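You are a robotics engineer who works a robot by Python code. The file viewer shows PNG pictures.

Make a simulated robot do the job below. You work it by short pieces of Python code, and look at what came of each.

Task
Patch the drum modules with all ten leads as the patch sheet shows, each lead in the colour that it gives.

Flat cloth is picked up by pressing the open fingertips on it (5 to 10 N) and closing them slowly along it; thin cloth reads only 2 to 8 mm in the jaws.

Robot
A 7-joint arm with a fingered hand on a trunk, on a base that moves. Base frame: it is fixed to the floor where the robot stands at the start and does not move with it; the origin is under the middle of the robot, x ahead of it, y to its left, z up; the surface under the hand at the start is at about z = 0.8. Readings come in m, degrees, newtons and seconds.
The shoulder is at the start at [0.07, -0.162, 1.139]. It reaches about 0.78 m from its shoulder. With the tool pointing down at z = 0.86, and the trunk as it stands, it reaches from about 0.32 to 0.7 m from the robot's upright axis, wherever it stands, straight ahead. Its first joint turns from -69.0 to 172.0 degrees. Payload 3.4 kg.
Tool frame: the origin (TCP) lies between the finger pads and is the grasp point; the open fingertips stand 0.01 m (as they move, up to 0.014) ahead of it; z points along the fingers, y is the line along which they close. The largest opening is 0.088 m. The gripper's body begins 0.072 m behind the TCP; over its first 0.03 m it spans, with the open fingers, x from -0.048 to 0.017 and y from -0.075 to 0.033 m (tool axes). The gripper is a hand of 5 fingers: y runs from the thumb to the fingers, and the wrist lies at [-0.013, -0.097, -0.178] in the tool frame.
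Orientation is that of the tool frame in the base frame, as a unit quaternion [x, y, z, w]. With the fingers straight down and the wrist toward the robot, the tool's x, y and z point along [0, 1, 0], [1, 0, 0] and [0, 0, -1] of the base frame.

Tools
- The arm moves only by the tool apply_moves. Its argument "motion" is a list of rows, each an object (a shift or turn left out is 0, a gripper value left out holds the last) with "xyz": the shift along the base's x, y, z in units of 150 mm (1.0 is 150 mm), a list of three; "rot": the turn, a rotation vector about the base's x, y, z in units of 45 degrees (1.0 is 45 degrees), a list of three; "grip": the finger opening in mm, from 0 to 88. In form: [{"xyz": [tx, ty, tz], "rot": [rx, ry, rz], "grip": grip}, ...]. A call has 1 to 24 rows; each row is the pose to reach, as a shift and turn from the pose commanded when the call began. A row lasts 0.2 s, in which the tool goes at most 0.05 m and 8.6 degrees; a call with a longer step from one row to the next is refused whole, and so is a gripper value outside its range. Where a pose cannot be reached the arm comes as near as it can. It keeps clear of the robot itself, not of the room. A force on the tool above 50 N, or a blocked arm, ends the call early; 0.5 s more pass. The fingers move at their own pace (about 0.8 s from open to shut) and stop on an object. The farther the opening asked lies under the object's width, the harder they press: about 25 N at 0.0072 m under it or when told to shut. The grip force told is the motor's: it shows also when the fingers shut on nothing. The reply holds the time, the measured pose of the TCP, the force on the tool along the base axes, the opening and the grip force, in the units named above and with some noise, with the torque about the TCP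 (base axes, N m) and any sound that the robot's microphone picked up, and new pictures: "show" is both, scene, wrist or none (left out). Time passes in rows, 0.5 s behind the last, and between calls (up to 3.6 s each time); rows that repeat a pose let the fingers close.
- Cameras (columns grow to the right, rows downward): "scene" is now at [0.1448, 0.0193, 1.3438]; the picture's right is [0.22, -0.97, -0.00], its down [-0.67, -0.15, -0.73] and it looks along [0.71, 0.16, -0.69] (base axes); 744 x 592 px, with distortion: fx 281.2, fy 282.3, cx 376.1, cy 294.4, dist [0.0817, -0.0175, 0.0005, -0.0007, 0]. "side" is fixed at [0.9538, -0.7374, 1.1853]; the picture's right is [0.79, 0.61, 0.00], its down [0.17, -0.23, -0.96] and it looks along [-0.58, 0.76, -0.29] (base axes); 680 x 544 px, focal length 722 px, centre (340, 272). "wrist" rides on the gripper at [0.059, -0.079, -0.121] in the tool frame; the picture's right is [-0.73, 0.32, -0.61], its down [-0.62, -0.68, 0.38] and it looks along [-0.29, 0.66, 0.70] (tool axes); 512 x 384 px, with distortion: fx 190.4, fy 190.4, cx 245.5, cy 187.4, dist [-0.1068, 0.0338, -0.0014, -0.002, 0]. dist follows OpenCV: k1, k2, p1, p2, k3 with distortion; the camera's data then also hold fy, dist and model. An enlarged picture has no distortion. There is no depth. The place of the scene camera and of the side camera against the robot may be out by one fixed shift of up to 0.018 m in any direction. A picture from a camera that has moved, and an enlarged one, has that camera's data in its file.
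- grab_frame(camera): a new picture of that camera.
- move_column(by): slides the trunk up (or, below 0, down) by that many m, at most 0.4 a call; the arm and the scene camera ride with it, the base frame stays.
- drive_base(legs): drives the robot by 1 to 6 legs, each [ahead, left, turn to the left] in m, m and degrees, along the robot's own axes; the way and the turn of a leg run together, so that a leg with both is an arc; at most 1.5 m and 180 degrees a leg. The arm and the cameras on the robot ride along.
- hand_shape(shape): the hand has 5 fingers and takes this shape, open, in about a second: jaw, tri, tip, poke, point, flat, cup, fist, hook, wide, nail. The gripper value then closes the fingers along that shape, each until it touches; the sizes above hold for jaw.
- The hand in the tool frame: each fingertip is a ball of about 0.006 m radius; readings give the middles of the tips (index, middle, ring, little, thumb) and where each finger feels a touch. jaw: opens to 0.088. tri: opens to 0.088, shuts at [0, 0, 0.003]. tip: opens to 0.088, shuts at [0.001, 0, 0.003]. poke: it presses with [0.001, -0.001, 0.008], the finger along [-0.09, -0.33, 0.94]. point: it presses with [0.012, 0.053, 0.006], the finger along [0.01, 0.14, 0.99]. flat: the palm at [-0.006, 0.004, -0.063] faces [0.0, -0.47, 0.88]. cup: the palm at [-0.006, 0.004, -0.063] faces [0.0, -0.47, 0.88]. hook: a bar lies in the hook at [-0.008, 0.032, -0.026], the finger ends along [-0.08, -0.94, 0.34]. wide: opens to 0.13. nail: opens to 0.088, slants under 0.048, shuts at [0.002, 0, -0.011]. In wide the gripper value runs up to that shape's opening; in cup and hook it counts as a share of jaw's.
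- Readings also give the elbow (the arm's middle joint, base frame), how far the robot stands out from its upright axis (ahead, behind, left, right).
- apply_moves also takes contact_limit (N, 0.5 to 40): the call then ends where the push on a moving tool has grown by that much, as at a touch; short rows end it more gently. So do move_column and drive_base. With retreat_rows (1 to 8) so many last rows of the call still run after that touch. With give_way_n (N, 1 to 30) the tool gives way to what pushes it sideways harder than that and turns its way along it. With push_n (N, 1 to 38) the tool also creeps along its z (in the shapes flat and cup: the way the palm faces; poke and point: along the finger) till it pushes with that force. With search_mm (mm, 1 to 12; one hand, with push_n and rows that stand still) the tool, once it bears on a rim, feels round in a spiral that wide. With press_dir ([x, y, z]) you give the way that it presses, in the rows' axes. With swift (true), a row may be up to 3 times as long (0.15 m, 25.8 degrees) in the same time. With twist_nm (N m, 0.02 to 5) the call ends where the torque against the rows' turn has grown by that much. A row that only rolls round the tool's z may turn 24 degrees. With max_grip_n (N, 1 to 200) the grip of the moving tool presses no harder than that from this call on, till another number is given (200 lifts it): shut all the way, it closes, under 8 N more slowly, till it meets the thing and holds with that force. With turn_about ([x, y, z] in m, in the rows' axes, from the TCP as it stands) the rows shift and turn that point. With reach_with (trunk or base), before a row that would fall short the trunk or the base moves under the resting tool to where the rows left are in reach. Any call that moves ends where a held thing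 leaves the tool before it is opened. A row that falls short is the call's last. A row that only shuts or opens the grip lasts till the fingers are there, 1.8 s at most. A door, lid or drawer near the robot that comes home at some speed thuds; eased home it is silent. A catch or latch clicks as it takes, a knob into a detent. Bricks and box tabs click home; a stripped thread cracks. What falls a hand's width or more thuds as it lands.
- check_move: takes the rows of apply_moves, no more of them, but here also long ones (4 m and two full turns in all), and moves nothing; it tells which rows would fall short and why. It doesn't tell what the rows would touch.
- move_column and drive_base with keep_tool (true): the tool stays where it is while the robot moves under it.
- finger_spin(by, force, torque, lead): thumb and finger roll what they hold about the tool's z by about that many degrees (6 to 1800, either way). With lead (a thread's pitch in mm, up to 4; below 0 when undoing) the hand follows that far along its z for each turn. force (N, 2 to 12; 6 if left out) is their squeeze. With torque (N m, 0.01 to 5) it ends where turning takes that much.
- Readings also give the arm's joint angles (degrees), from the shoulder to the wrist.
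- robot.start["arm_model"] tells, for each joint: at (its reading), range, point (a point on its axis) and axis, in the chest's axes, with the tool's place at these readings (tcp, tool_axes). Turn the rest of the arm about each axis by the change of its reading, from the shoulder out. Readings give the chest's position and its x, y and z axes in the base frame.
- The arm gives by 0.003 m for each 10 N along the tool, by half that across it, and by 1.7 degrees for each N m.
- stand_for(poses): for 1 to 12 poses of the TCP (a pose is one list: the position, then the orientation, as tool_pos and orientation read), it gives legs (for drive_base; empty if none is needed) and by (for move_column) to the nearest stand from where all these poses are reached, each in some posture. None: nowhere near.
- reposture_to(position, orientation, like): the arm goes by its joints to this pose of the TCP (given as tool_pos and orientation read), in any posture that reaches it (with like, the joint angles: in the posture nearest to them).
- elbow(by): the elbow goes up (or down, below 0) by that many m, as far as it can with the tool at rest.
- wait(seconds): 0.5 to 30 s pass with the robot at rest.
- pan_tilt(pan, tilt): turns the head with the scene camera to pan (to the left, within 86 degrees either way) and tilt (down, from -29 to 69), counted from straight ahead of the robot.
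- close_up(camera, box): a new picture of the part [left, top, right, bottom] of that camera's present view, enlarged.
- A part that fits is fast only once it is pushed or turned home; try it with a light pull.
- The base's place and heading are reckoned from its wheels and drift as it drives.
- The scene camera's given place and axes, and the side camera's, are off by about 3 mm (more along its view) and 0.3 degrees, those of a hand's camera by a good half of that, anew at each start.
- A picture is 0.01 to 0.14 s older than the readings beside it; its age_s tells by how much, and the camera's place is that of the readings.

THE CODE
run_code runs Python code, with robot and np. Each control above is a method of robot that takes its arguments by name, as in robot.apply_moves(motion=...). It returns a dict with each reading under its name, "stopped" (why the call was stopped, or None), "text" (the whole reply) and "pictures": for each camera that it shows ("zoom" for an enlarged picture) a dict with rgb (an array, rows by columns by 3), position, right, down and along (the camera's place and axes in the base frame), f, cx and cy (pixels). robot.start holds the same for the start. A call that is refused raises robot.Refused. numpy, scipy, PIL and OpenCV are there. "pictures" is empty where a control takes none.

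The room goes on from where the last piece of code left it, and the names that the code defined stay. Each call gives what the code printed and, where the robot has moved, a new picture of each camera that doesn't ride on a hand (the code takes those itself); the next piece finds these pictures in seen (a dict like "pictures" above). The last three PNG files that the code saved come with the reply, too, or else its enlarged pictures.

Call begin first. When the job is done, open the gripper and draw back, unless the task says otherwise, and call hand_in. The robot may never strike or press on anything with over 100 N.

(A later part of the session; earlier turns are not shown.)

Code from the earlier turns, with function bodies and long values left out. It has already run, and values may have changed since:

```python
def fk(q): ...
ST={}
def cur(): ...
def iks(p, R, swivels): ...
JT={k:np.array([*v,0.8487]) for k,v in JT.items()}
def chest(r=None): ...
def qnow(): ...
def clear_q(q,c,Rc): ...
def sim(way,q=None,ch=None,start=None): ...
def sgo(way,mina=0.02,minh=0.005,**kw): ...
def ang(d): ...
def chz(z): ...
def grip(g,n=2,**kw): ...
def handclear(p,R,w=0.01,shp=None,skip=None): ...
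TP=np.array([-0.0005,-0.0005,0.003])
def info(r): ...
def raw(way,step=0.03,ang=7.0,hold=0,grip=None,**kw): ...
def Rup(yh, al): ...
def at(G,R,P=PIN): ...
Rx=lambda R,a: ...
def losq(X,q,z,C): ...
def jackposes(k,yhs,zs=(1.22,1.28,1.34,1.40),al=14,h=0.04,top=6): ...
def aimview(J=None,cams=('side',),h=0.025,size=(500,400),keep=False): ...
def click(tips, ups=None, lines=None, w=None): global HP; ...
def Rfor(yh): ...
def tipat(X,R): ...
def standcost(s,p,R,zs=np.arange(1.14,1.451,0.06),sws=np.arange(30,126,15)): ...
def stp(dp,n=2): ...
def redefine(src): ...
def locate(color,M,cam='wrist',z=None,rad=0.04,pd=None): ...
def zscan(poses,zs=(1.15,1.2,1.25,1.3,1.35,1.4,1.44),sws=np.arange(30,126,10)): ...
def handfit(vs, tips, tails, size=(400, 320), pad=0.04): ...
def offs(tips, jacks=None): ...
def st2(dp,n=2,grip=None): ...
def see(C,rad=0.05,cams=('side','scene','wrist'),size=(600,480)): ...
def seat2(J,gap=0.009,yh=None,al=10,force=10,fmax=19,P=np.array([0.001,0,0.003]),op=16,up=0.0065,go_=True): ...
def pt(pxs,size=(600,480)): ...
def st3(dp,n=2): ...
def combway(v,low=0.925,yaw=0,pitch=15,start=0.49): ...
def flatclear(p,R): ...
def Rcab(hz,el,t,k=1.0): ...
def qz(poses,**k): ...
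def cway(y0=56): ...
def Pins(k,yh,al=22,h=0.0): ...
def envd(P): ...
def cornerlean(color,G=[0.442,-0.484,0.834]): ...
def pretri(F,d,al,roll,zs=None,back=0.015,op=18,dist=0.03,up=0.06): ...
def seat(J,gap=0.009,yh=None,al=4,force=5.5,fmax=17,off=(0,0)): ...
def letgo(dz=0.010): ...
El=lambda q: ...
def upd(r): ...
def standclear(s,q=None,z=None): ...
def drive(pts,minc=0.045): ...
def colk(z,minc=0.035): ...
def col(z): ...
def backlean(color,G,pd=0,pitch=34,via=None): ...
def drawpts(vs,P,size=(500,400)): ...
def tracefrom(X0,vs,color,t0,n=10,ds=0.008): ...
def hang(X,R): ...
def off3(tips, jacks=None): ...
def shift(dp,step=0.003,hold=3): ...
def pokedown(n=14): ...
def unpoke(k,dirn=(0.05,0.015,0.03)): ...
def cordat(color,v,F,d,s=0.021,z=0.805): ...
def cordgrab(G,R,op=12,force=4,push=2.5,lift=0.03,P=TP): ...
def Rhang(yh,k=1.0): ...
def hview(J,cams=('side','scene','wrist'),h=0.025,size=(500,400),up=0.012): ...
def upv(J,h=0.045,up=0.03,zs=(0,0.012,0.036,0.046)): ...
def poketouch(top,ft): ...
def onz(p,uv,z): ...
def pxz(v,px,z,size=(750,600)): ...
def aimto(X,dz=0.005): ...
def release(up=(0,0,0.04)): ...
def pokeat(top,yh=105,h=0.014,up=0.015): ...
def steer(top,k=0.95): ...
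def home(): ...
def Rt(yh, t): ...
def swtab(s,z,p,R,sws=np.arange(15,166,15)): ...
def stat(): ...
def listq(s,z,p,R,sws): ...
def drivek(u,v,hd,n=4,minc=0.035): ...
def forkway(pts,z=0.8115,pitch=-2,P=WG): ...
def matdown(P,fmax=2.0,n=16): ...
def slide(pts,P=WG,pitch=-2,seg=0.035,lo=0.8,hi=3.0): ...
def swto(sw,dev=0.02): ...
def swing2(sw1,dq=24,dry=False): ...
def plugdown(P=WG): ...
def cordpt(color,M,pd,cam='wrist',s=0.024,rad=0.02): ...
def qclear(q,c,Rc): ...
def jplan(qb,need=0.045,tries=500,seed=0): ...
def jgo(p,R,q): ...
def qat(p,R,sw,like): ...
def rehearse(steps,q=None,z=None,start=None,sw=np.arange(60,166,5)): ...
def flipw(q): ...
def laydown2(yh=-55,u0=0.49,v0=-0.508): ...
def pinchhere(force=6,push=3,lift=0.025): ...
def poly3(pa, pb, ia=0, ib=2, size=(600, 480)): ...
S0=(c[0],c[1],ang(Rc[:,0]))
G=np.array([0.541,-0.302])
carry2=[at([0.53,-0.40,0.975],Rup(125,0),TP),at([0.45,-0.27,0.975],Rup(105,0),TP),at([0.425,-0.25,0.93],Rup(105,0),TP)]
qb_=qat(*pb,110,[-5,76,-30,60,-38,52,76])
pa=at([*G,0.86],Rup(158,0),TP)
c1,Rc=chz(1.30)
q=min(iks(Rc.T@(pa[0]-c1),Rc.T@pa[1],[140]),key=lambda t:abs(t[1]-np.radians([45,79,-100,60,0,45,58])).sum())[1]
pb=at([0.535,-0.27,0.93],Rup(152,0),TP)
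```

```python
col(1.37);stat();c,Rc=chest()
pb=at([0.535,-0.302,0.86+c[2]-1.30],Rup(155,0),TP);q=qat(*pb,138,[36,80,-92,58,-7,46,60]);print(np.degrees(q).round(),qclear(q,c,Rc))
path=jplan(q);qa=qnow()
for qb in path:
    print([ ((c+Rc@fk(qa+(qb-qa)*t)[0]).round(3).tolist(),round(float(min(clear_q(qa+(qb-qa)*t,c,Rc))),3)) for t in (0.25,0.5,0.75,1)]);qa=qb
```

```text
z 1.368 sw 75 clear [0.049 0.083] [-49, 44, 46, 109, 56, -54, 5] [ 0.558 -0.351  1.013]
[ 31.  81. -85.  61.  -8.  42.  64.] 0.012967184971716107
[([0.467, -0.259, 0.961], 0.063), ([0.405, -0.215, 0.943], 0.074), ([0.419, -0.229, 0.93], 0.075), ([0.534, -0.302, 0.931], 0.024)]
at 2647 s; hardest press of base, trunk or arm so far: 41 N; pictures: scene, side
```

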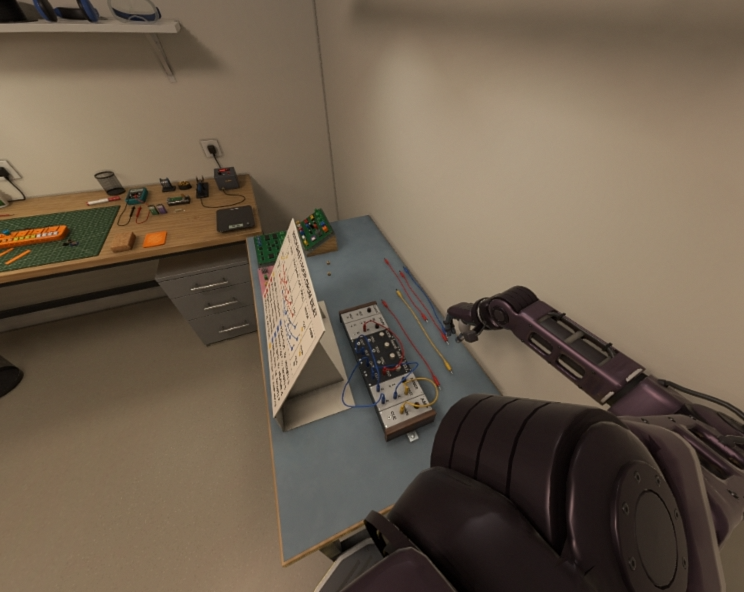

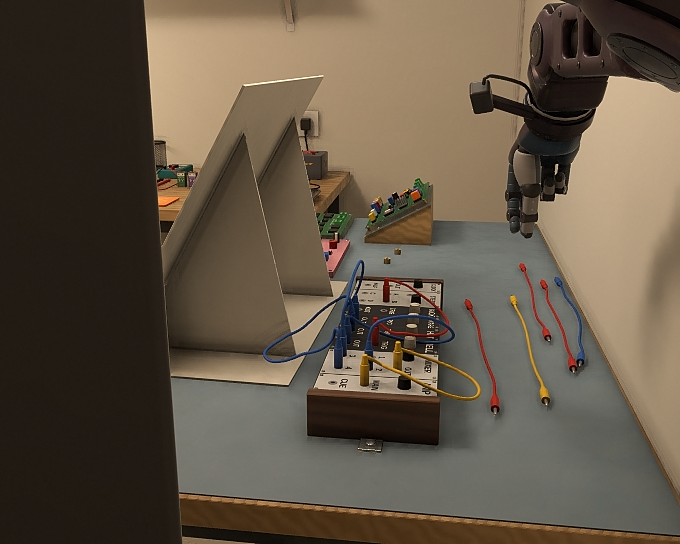

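```python
col(1.44);c,Rc=chest()
pb=at([0.52,-0.302,0.87+c[2]-1.30],Rup(153,0),TP);q=qat(*pb,138,[36,80,-92,58,-7,46,60]);print(np.degrees(q).round(),qclear(q,c,Rc))
jgo(*pb,q);col(1.36);stat()
p,R=ST['cmd'];way=[at([0.538,-0.302,0.92],Rup(155,0),TP)];print(sim(way));sgo(way,step=0.006,ang=3,mina=0.012,contact_limit=6,hold=1);col(1.30);stat()
see([0.54,-0.32,0.81],0.05,cams=('side','wrist'),size=(750,600))
```

```text
[ 39.  83. -94.  69.  -8.  37.  66.] 0.040516805084376425
[[39, 83, -94, 69, -8, 37, 66]]
z 1.442 sw 137 clear [0.042 0.077] [33, 83, -87, 69, -9, 37, 67] [ 0.52  -0.302  1.011]
z 1.356 sw 138 clear [0.042 0.077] [37, 84, -91, 70, -8, 36, 67] [ 0.519 -0.302  0.931]
{'q': array([ 35.,  81., -91.,  62.,  -6.,  43.,  62.]), 'arm': 0.022, 'hand': 0.057, 'marg': 38, 'err': 0.0, 'jump': 8, 'sw': 140}
t=2658 tcp [ 0.5388 -0.3017  0.9222] F [-0.7  0.3  0. ] w 0.0110 g 0.0 elb [ 0.581 -0.502  1.296] q [35, 82, -90, 62, -6, 43, 62] 
z 1.304 sw 140 clear [0.022 0.058] [35, 81, -91, 62, -5, 43, 62] [ 0.539 -0.302  0.867]
at 2659 s; hardest press of base, trunk or arm so far: 41 N; pictures: scene, side, a.png
```

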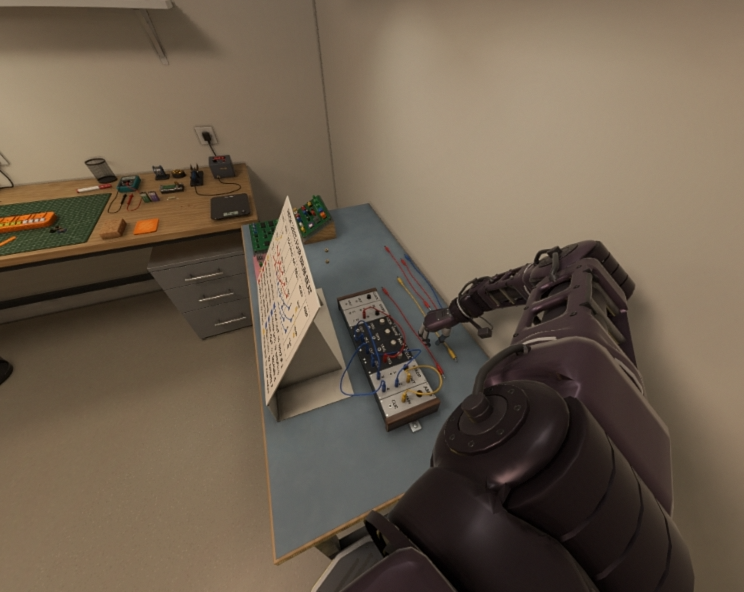

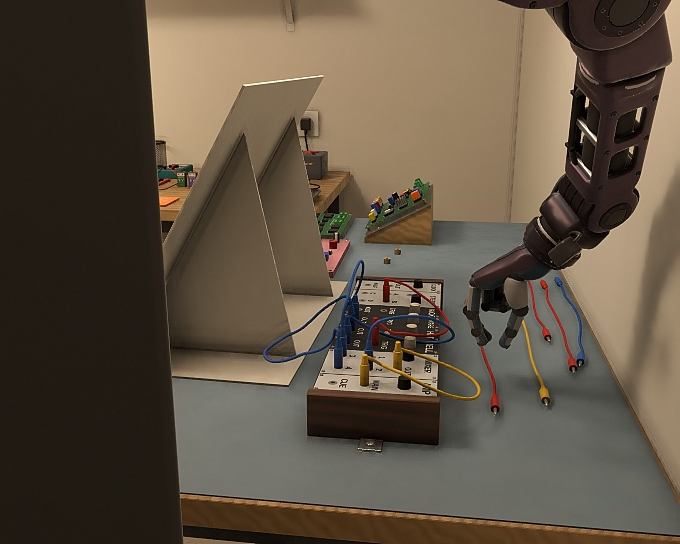

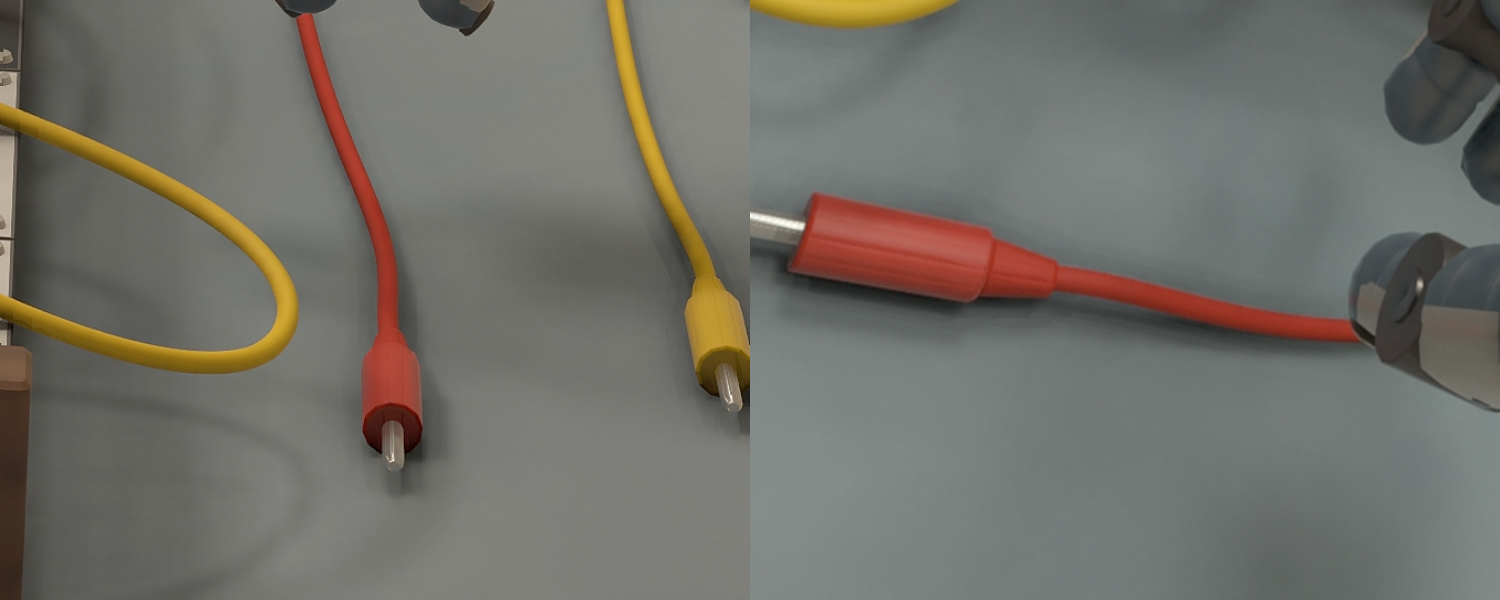

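```python
def cordline(pxs,i=1,z=0.805,size=(750,600),s=0.032):
    P_=np.array([pxz(ST['vs'][i],(a%size[0],b),z if k else 0.807,size) for k,(a,b) in enumerate(pxs)]);L=np.r_[0,np.cumsum(np.linalg.norm(np.diff(P_[:,:2],axis=0),axis=1))]
    f=lambda t:np.array([np.interp(t,L,P_[:,0]),np.interp(t,L,P_[:,1])]);t=f(s-0.008)-f(s+0.008)
    print(P_.round(4).tolist(),L.round(3),'G',f(s).round(4),'toward plug %.0f'%(ang(np.r_[t,0])%360));return f(s)
G=cordline([(1057,277),(1120,287),(1200,310),(1280,326),(1350,331)])
print(pt([(387,331),(1057,277)],(750,600)))
```

```text
[[0.5394, -0.3316, 0.807], [0.5391, -0.3211, 0.805], [0.5408, -0.3076, 0.805], [0.5417, -0.2932, 0.805], [0.541, -0.2797, 0.805]] [0.    0.01  0.024 0.039 0.052] G [ 0.5413 -0.2997] toward plug 267
(array([ 0.5406, -0.3327,  0.8102]), array([0.4, 0.4]))
at 2659 s; hardest press of base, trunk or arm so far: 41 N; pictures: none, as the robot has not moved
```

```python
R=Rup(162,0);way=[at([G[0]-0.001,G[1],0.835],R,TP),at([G[0]-0.001,G[1],0.8145],R,TP)];print(sim(way))
sgo(way,step=0.006,ang=3,mina=0.012,minh=-0.003,contact_limit=4,hold=1);stat()
pinchhere(force=6,push=3.5,lift=0.025);stat()
see(cur()[0]+[0.0,-0.015,-0.012],0.05,cams=('side','wrist'),size=(750,600))
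```

```text
{'q': array([ 31.,  67., -91.,  37.,  -4.,  56.,  53.]), 'arm': 0.016, 'hand': 0.035, 'marg': 25, 'err': 0.0, 'jump': 9, 'sw': 142}
t=2662 tcp [ 0.5402 -0.3012  0.8179] F [0.3 0.4 0. ] w 0.0110 g 0.1 elb [ 0.547 -0.485  1.182] q [30, 68, -90, 40, -4, 54, 53] 
z 1.304 sw 142 clear [0.017 0.035] [30, 68, -90, 40, -4, 54, 53] [ 0.54  -0.301  0.818]
touch [ 0.5395 -0.2993  0.8117] True
w 0.0000 g 6.5 F [ 0.1 -0.9  2.7] tips [[6.5, -2.8, 2.1], [-6.6, 0.6, 3.7], [-0.2, -3.4, 3.1]] touch [None, [-10.3, -0.7, 9.3], None]  
w 0.0000 g 5.9 F [ 0.3 -0.1  0.1] tips [[6.5, -2.8, 2.1], [-7.7, 0.9, 4.1], [-0.9, -2.6, 3.2]] touch [None, None, None]  
z 1.304 sw 140 clear [0.018 0.051] [33, 73, -90, 48, -6, 51, 55] [ 0.539 -0.3    0.841]
at 2667 s; hardest press of base, trunk or arm so far: 41 N; pictures: scene, side, a.png
```

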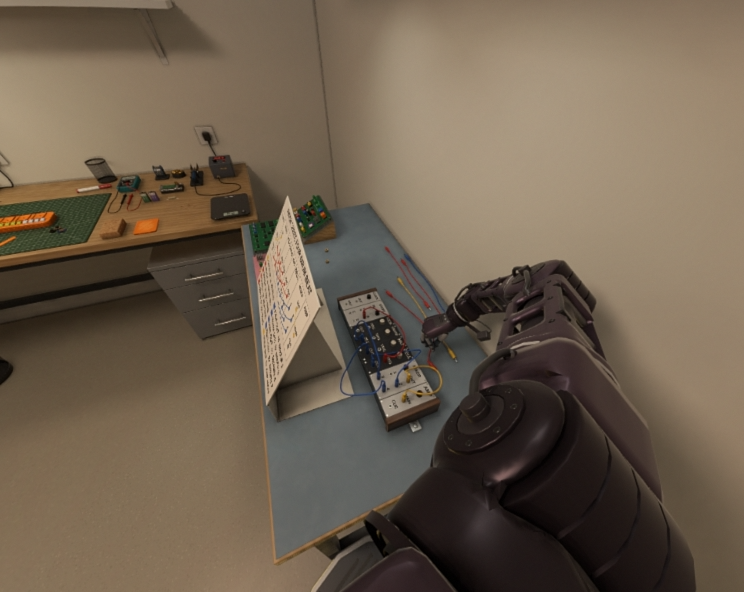

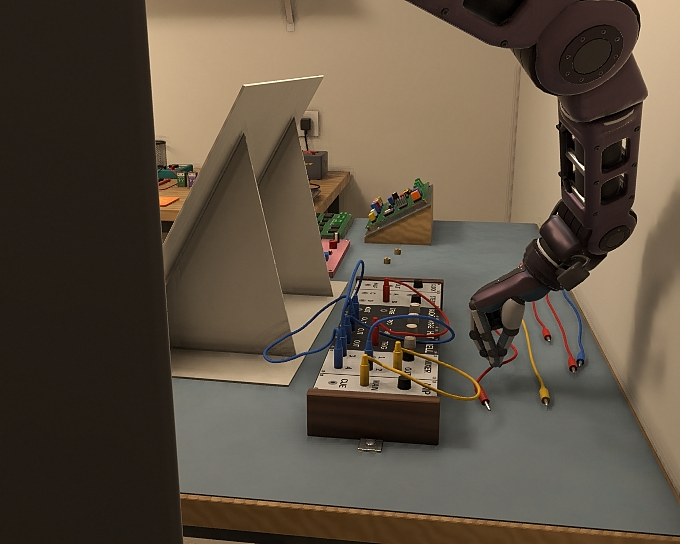

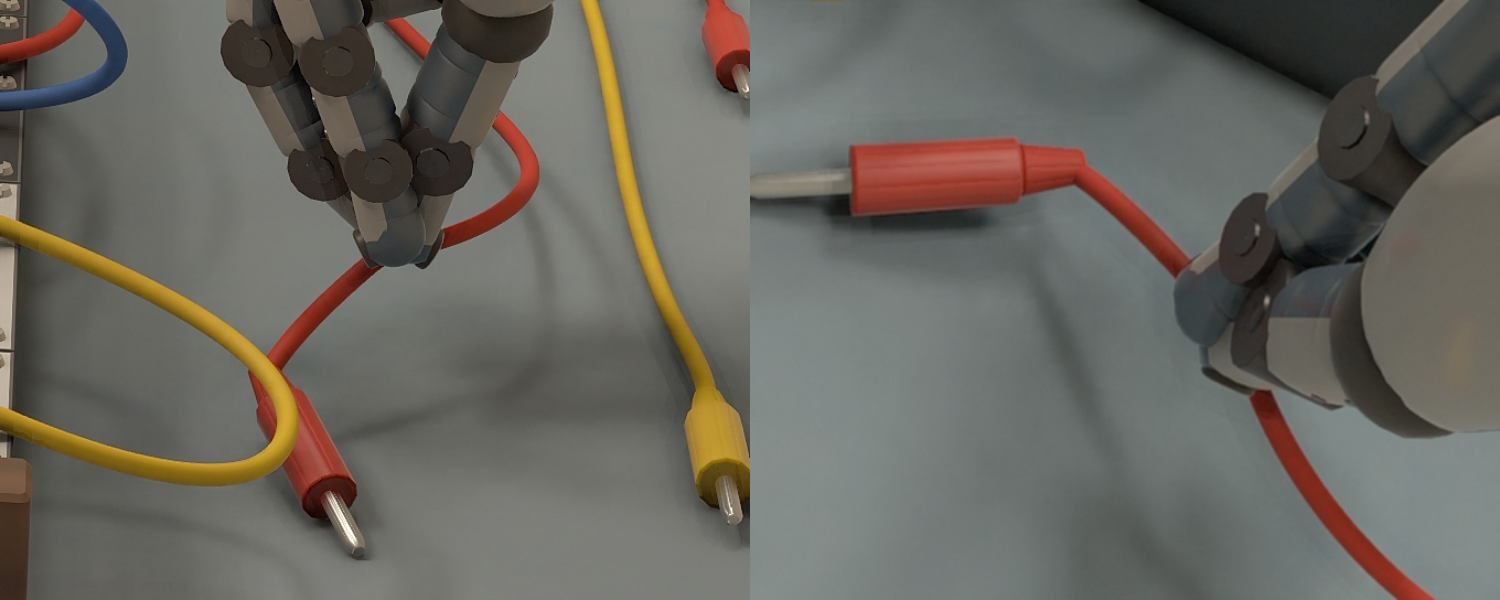

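```python
sgo([at([0.540,-0.305,0.855],Rup(153,0),TP)],step=0.006,ang=3,mina=0.012,quiet=True)
col(1.35);stat()
sgo([at([0.548,-0.33,0.905],Rup(138,0),TP)],step=0.006,ang=3,mina=0.012,quiet=True);stat()
col(1.38);colk(1.43,minc=0.015);stat()
way=[at([0.553,-0.42,0.925],Rup(131,0),TP)];print(sim(way));sgo(way,step=0.008,ang=3,mina=0.015,hold=2);stat()
```

```text
z 1.347 sw 141 clear [0.02  0.055] [33, 81, -90, 61, -3, 41, 61] [ 0.54  -0.305  0.902]
z 1.347 sw 148 clear [0.025 0.055] [25, 88, -89, 76, 17, 27, 53] [ 0.546 -0.33   0.909]
z 1.431 sw 151 clear [0.023 0.053] [22, 78, -90, 64, 23, 31, 48] [ 0.548 -0.329  0.943]
{'q': array([ -0.,  82., -82.,  79.,  63.,  30.,  11.]), 'arm': 0.024, 'hand': 0.053, 'marg': 51, 'err': 0.0, 'jump': 14, 'sw': 169}
t=2681 tcp [ 0.5514 -0.4207  0.9271] F [ 0.3 -0.5 -0.3] w 0.0000 g 5.2 elb [ 0.599 -0.536  1.362] q [-1, 83, -81, 80, 64, 30, 10] 
z 1.431 sw 169 clear [0.027 0.054] [-1, 83, -81, 80, 64, 30, 10] [ 0.551 -0.421  0.927]
at 2681 s; hardest press of base, trunk or arm so far: 41 N; pictures: scene, side
```

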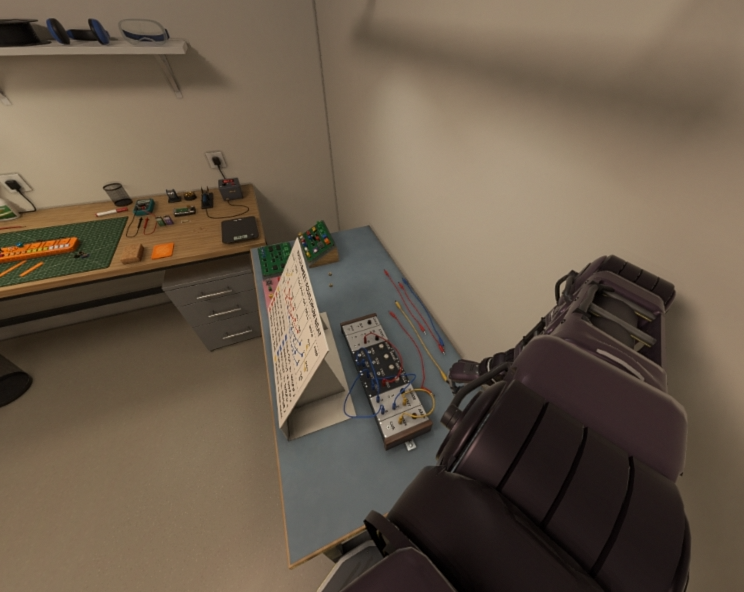

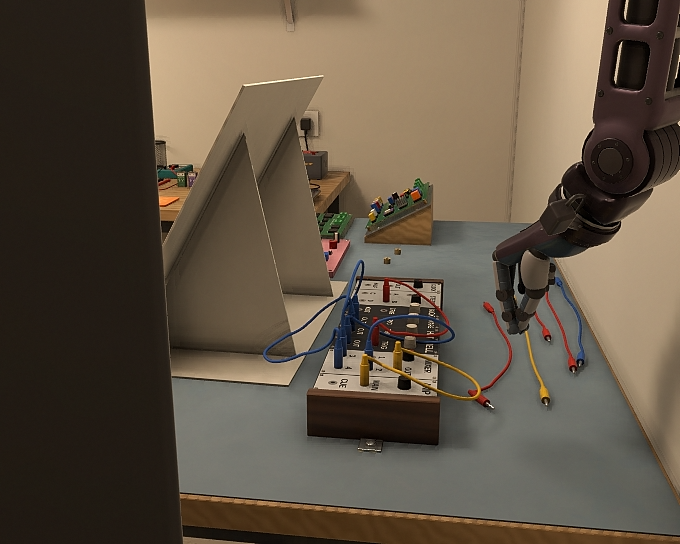

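```python
grip(12,2)
sgo([at([0.545,-0.33,0.94],Rup(136,0),TP)],step=0.012,ang=3,mina=0.015,hold=2);stat()
see([0.54,-0.30,0.81],0.07)
```

```text
t=2688 tcp [ 0.5433 -0.3306  0.9439] F [-0.2  0.3  0.2] w 0.0115 g 0.0 elb [ 0.584 -0.515  1.355] q [19, 79, -86, 67, 25, 27, 47] 
z 1.431 sw 150 clear [0.03  0.059] [19, 79, -86, 67, 25, 27, 47] [ 0.543 -0.331  0.944]
at 2688 s; hardest press of base, trunk or arm so far: 41 N; pictures: scene, side, a.png
```

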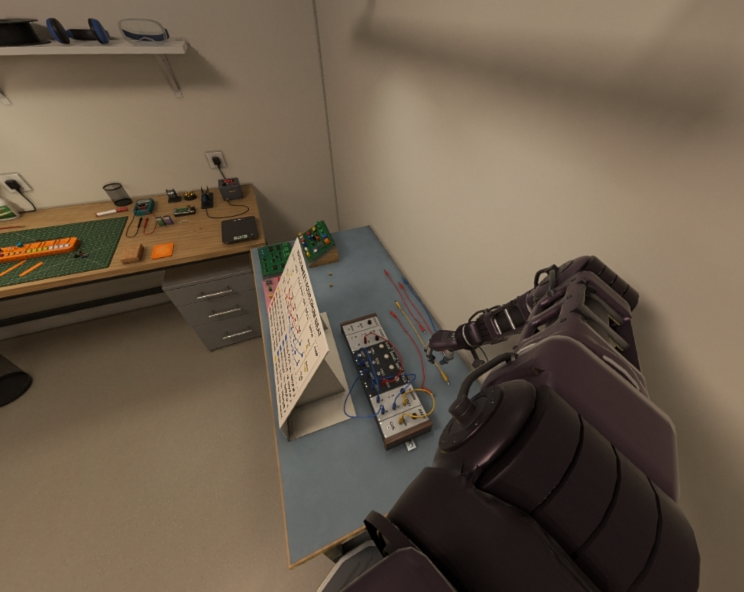

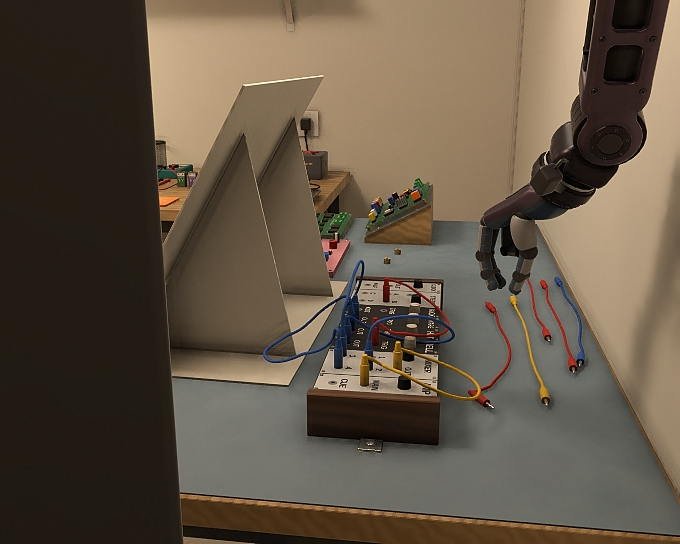

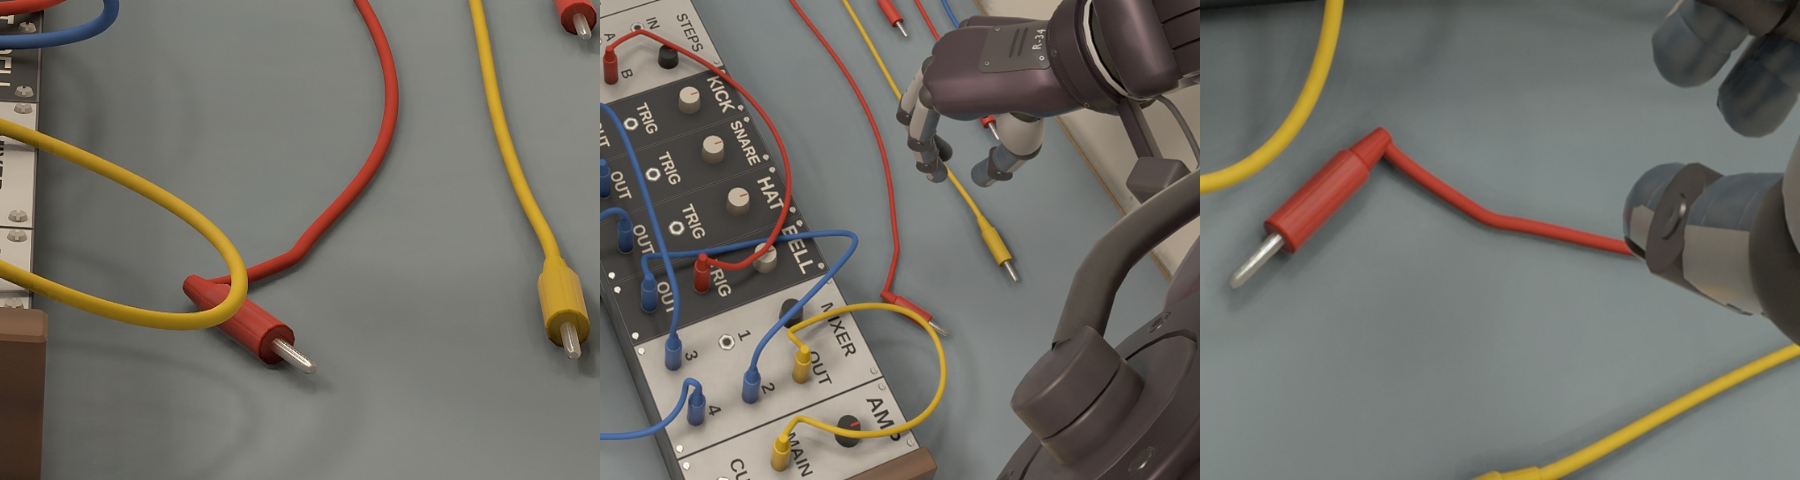

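```python
G=cordline([(1385,145),(1440,188),(1495,220),(1560,233),(1630,248)],i=2,size=(600,480),s=0.046)
print(pt([(192,283),(886,296),(1381,138)]),pt([(297,255),(895,248),(1495,220)]))
```

```text
[[0.5132, -0.3275, 0.807], [0.5258, -0.3144, 0.805], [0.5365, -0.3011, 0.805], [0.5438, -0.2829, 0.805], [0.5525, -0.2619, 0.805]] [0.    0.018 0.035 0.055 0.078] G [ 0.5405 -0.2911] toward plug 248
(array([ 0.5128, -0.33  ,  0.8109]), array([0.5, 0.5, 0.7])) (array([ 0.5373, -0.3007,  0.8054]), array([1.7, 1. , 1. ]))
at 2688 s; hardest press of base, trunk or arm so far: 41 N; pictures: none, as the robot has not moved
```

```python
def pinch2(force=6,push=7,lift=0.02):
    p,R=ST['cmd'];X=p+R@TP;r=raw([at([X[0],X[1],0.802],R,TP)],step=0.0012,contact_limit=3);print('touch',(cur()[0]+R@TP).round(4),bool(r['stopped']))
    r=raw([ST['cmd']],hold=5,push_n=push,press_dir=[0,0,-1]);info(r);print((cur()[0]+R@TP).round(4))
    r=grip(0,7,max_grip_n=force,push_n=push,press_dir=[0,0,-1]);info(r);print((cur()[0]+R@TP).round(4))
    p,R=cur();r=raw([(p+[0,0,lift],R)],step=0.005,hold=1);info(r)
G=np.array([0.5270,-0.3130]);R=Rup(138,0)
sgo([at([0.535,-0.315,0.93],R,TP)],step=0.01,ang=3,mina=0.015,quiet=True);col(1.37);stat()
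colk(1.33,minc=0.015);stat()
way=[at([0.533,-0.315,0.84],R,TP),at([*G,0.8145],R,TP)];print(sim(way),handclear(*way[-1],0.012,'tri'))
sgo(way,step=0.006,ang=3,mina=0.012,minh=-0.003,contact_limit=4,hold=1);stat()
see([*G,0.81],0.04,cams=('side','wrist'),size=(750,600))
```

```text
z 1.373 sw 148 clear [0.039 0.069] [24, 75, -89, 61, 19, 29, 52] [ 0.533 -0.315  0.873]
z 1.330 sw 146 clear [0.04  0.069] [27, 83, -89, 72, 16, 26, 56] [ 0.533 -0.316  0.873]
{'q': array([ 24.,  72., -89.,  57.,  19.,  30.,  52.]), 'arm': 0.039, 'hand': 0.029, 'marg': 51, 'err': 0.0, 'jump': 7, 'sw': 147} [(5.5, 'mat', [0, -12, 3]), (17.1, 'case', [7, 25, -30]), (43.1, 'knob', [7, 26, -47])]
t=2695 tcp [ 0.527  -0.3128  0.8174] F [-0.5  0.5 -0.3] w 0.0115 g 0.0 elb [ 0.567 -0.505  1.222] q [23, 72, -88, 58, 19, 30, 52] 
z 1.330 sw 147 clear [0.046 0.028] [23, 72, -88, 58, 19, 30, 52] [ 0.527 -0.313  0.817]
at 2695 s; hardest press of base, trunk or arm so far: 41 N; pictures: scene, side, a.png
```

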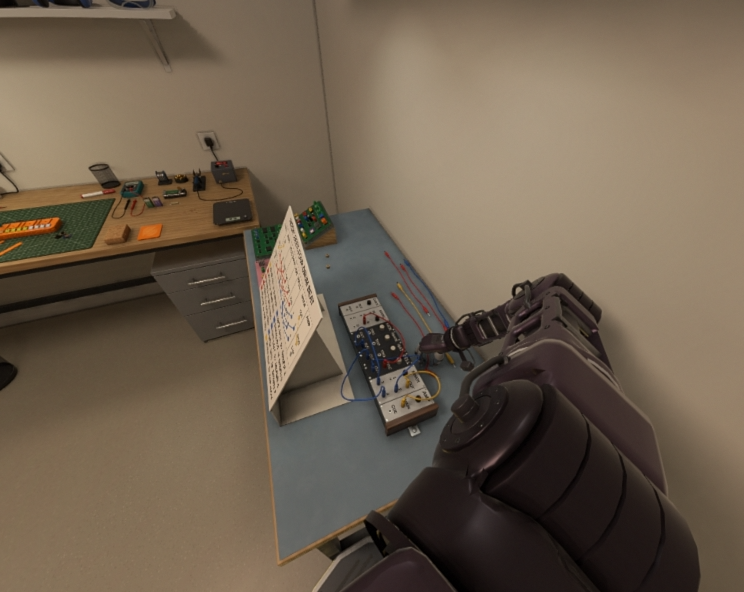

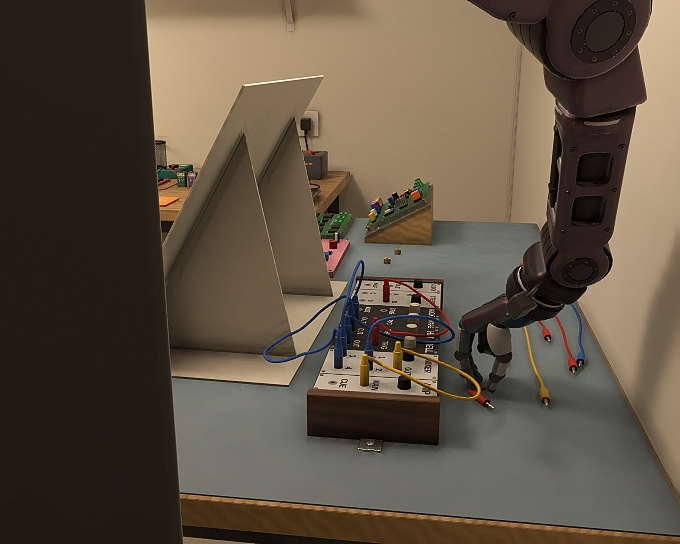

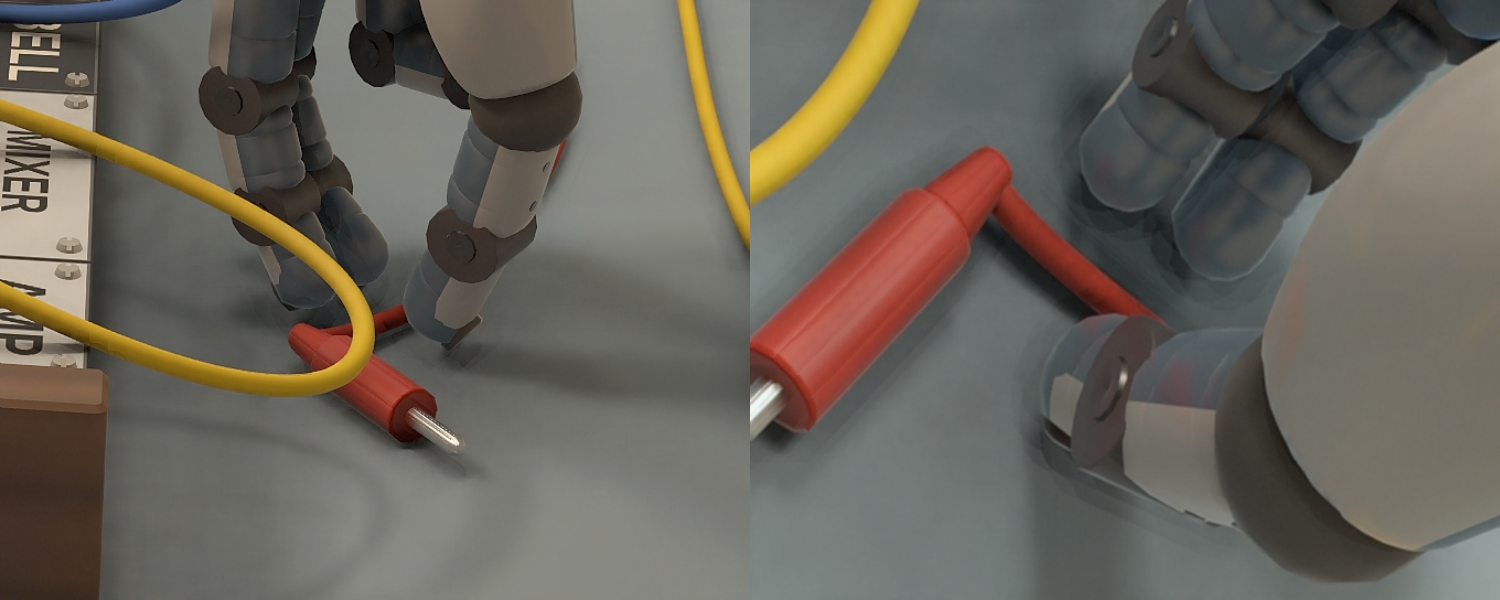

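```python
pinch2(force=6,push=7,lift=0.02);stat()
see(cur()[0]+[0.0,-0.005,-0.012],0.04,cams=('side','wrist'),size=(750,600))
```

```text
touch [ 0.5272 -0.3119  0.8119] True
w 0.0100 g 0.1 F [ 0.3 -0.8  7.7] tips [[6.8, 11.3, 2.9], [-7.3, 11.8, 3.2], [0.4, -12.1, 3.3]] touch [None, None, [3.3, -14.2, 10.0]]  
[ 0.5273 -0.3133  0.8106]
w 0.0000 g 5.6 F [ 0.8 -1.   5.1] tips [[7.2, -3.4, 2.7], [-6.3, 0.9, 4.8], [0.1, -4.5, 4.1]] touch [None, [-10.1, 0.2, 11.4], None]  
[ 0.5279 -0.3123  0.8122]
w 0.0000 g 5.9 F [ 0.1 -0.4 -0. ] tips [[7.2, -3.4, 2.7], [-6.3, 0.9, 4.8], [0.2, -3.0, 3.2]] touch [None, None, None]  
z 1.331 sw 146 clear [0.046 0.038] [24, 75, -88, 62, 17, 28, 53] [ 0.526 -0.312  0.831]
at 2702 s; hardest press of base, trunk or arm so far: 41 N; pictures: scene, side, a.png
```

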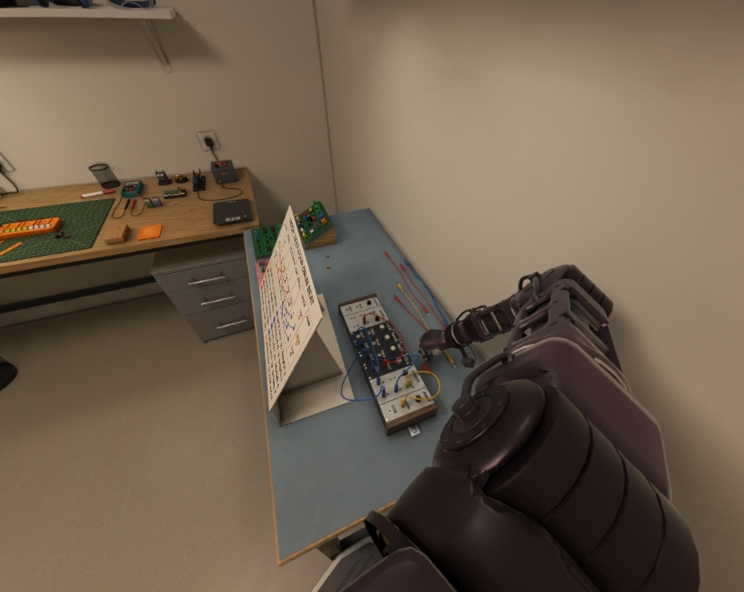

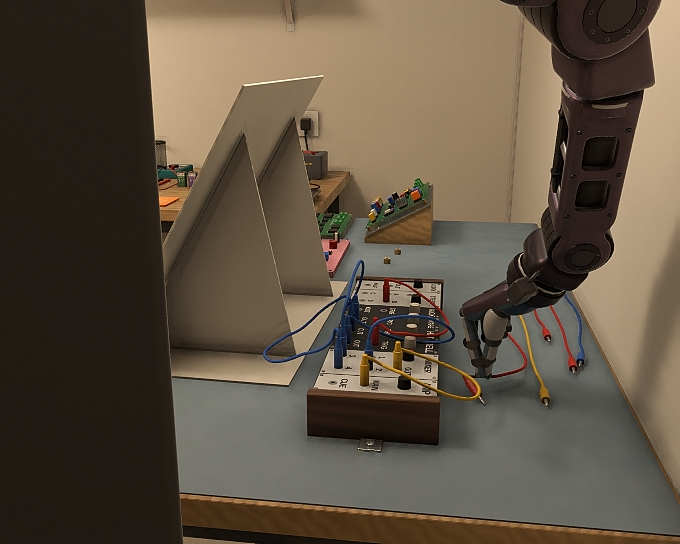

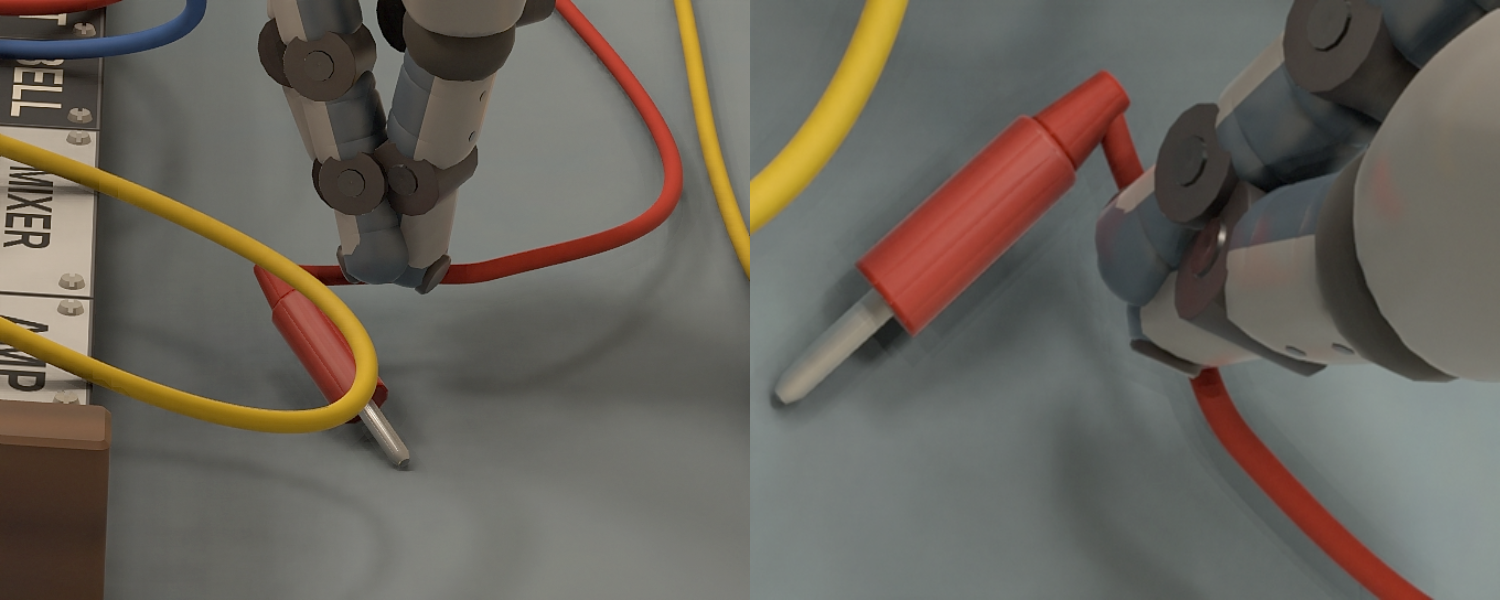

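```python
sgo([at([0.538,-0.305,0.85],Rup(140,0),TP),at([0.545,-0.305,0.872],Rup(140,0),TP)],step=0.004,ang=3,mina=0.015,hold=6);info(ST['r']);stat()
see(cur()[0]+[-0.01,-0.005,-0.02],0.05,cams=('side','wrist'),size=(750,600))
```

```text
t=2709 tcp [ 0.5436 -0.3054  0.8699] F [ 0.  -0.9  0.2] w 0.0000 g 5.9 elb [ 0.582 -0.506  1.264] q [29, 81, -90, 65, 10, 31, 59] 
w 0.0000 g 5.9 F [ 0.  -0.9  0.2] tips [[7.2, -3.4, 2.7], [-6.3, 0.9, 4.8], [0.2, -3.0, 3.2]] touch [None, None, None]  
z 1.331 sw 145 clear [0.027 0.058] [29, 81, -90, 65, 10, 31, 59] [ 0.544 -0.305  0.87 ]
at 2710 s; hardest press of base, trunk or arm so far: 41 N; pictures: scene, side, a.png
```

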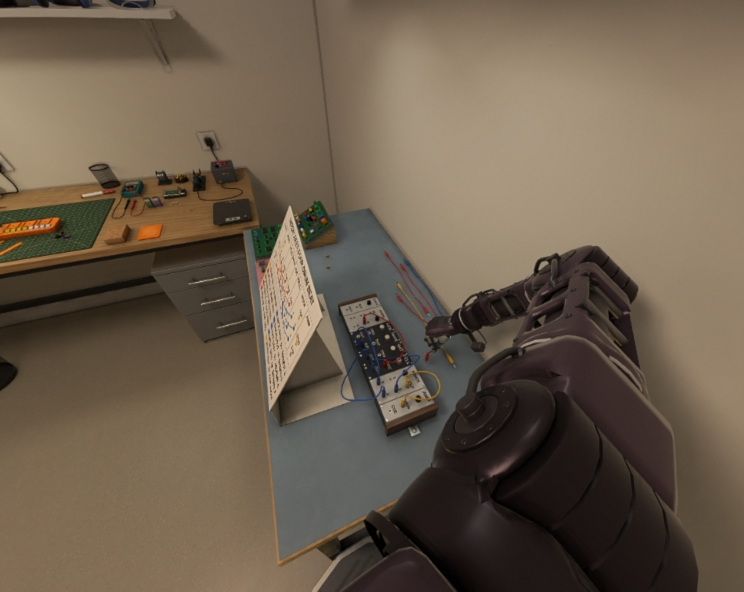

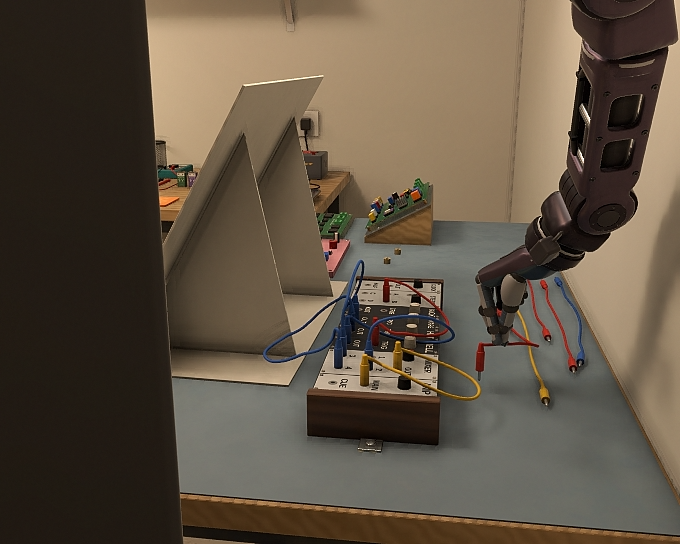

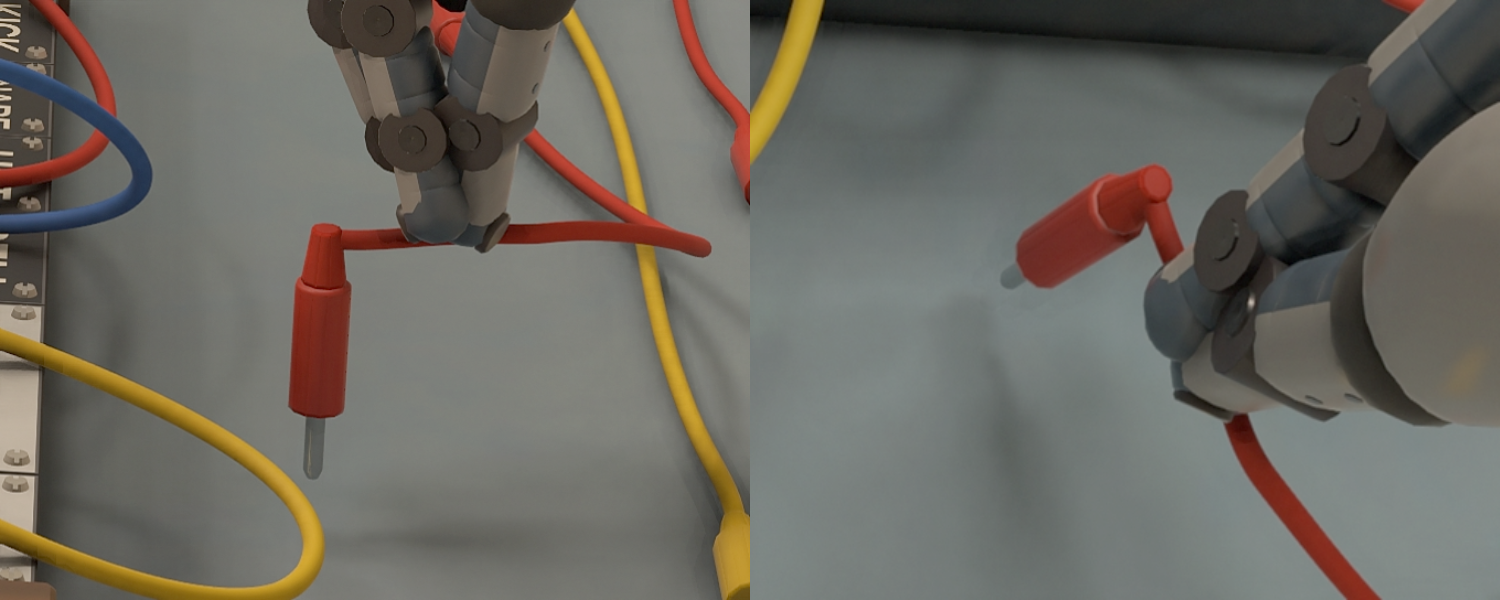

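```python
sgo([at([0.543,-0.325,0.885],Rup(139,0),TP)],step=0.004,ang=3,mina=0.015,quiet=True)
colk(1.42,minc=0.015);stat()
way=[at([0.543,-0.35,0.912],Rup(138,0),TP),at([0.543,-0.43,0.915],Rup(138,0),TP)];print(sim(way));sgo(way,step=0.006,ang=3,mina=0.015,hold=2);stat()
```

```text
z 1.421 sw 151 clear [0.03  0.061] [20, 67, -89, 47, 22, 36, 48] [ 0.541 -0.326  0.883]
{'q': array([ -3.,  82., -78.,  79.,  55.,  31.,  12.]), 'arm': 0.029, 'hand': 0.059, 'marg': 48, 'err': 0.0, 'jump': 10, 'sw': 168}
t=2722 tcp [ 0.5414 -0.4305  0.9145] F [ 0.3 -1.1 -0.9] w 0.0000 g 5.9 elb [ 0.597 -0.54   1.35 ] q [-4, 82, -78, 79, 55, 30, 11] 
z 1.421 sw 168 clear [0.031 0.061] [-4, 82, -78, 79, 55, 30, 11] [ 0.541 -0.431  0.915]
at 2722 s; hardest press of base, trunk or arm so far: 41 N; pictures: scene, side
```

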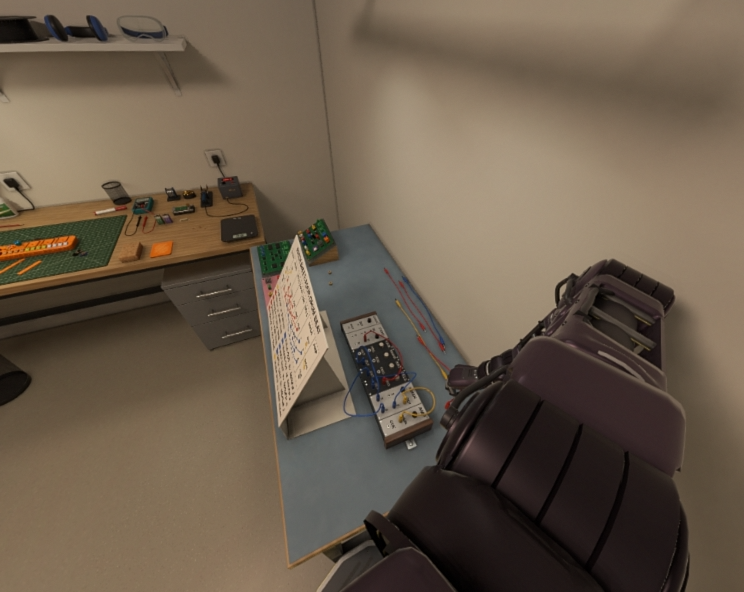

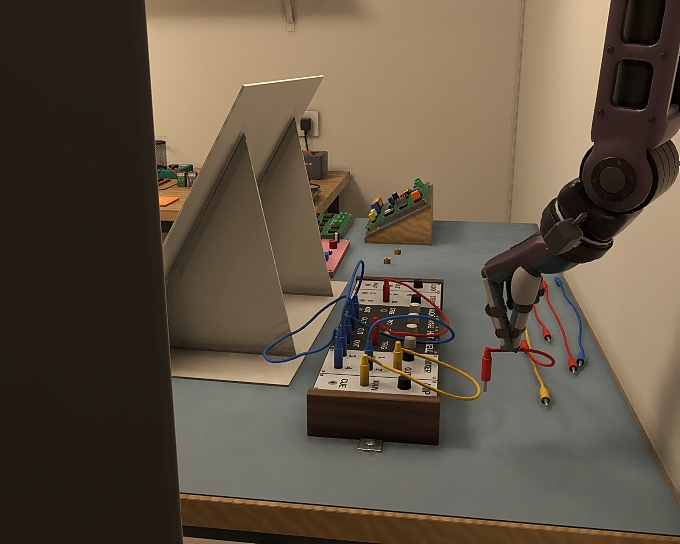

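```python
J=JT['H_T'];print(J)
for y1,y2 in ((138,135),(135,128),(132,120)):
    way=[at([0.535,-0.36,0.945],Rup(138,0),TP),at([0.50,-0.29,0.955],Rup(y1,0),TP),at([0.425,-0.255,0.95],Rup(y2,0),TP),at([0.423,-0.255,0.905],Rup(y2,0),TP)]
    print(y1,y2,sim(way[:2]),sim(way[:3]),sim(way),sep='\n  ')
```

```text
[ 0.399  -0.256   0.8487]
138
  135
  {'q': array([ 29.,  79., -85.,  71.,   1.,  22.,  69.]), 'arm': 0.033, 'hand': 0.063, 'marg': 53, 'err': 0.0, 'jump': 11, 'sw': 137}
  {'q': array([ 46.,  72., -98.,  75., -13.,  11.,  90.]), 'arm': 0.033, 'hand': 0.063, 'marg': 49, 'err': 0.0, 'jump': 11, 'sw': 130}
  {'q': array([ 35.,  65., -88.,  63.,  -9.,  14.,  81.]), 'arm': 0.033, 'hand': 0.063, 'marg': 49, 'err': 0.0, 'jump': 11, 'sw': 128}
135
  128
  {'q': array([ 28.,  79., -85.,  72.,   4.,  19.,  69.]), 'arm': 0.033, 'hand': 0.063, 'marg': 53, 'err': 0.0, 'jump': 10, 'sw': 137}
  {'q': array([  48.,   73., -102.,   78.,   -7.,    4.,   90.]), 'arm': 0.033, 'hand': 0.063, 'marg': 45, 'err': 0.0, 'jump': 10, 'sw': 131}
  {'q': array([ 34.,  66., -87.,  67.,  -6.,   7.,  84.]), 'arm': 0.033, 'hand': 0.063, 'marg': 45, 'err': 0.0, 'jump': 10, 'sw': 127}
132
  120
  {'q': array([ 28.,  80., -85.,  74.,   7.,  17.,  68.]), 'arm': 0.033, 'hand': 0.063, 'marg': 53, 'err': 0.0, 'jump': 11, 'sw': 138}
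  {'q': array([ 46.,  74., -99.,  82.,   4.,  -4.,  84.]), 'arm': 0.033, 'hand': 0.063, 'marg': 48, 'err': 0.0, 'jump': 11, 'sw': 130}
  {'q': array([ 32.,  66., -85.,  71.,  -1.,  -1.,  85.]), 'arm': 0.033, 'hand': 0.063, 'marg': 48, 'err': 0.0, 'jump': 11, 'sw': 126}
at 2722 s; hardest press of base, trunk or arm so far: 41 N; pictures: none, as the robot has not moved
```

```python
way=[at([0.535,-0.36,0.945],Rup(138,0),TP),at([0.50,-0.29,0.955],Rup(138,0),TP),at([0.428,-0.253,0.95],Rup(136,0),TP)]
sgo(way,step=0.006,ang=3,mina=0.015,hold=3);stat();see(cur()[0]+[-0.02,0,-0.04],0.06)
```

```text
t=2732 tcp [ 0.4269 -0.2546  0.9491] F [-1.   0.5  0. ] w 0.0000 g 5.6 elb [ 0.547 -0.472  1.335] q [46, 72, -98, 73, -10, 12, 85] 
z 1.421 sw 130 clear [0.095 0.137] [46, 72, -98, 73, -10, 12, 85] [ 0.427 -0.255  0.949]
at 2732 s; hardest press of base, trunk or arm so far: 41 N; pictures: scene, side, a.png
```

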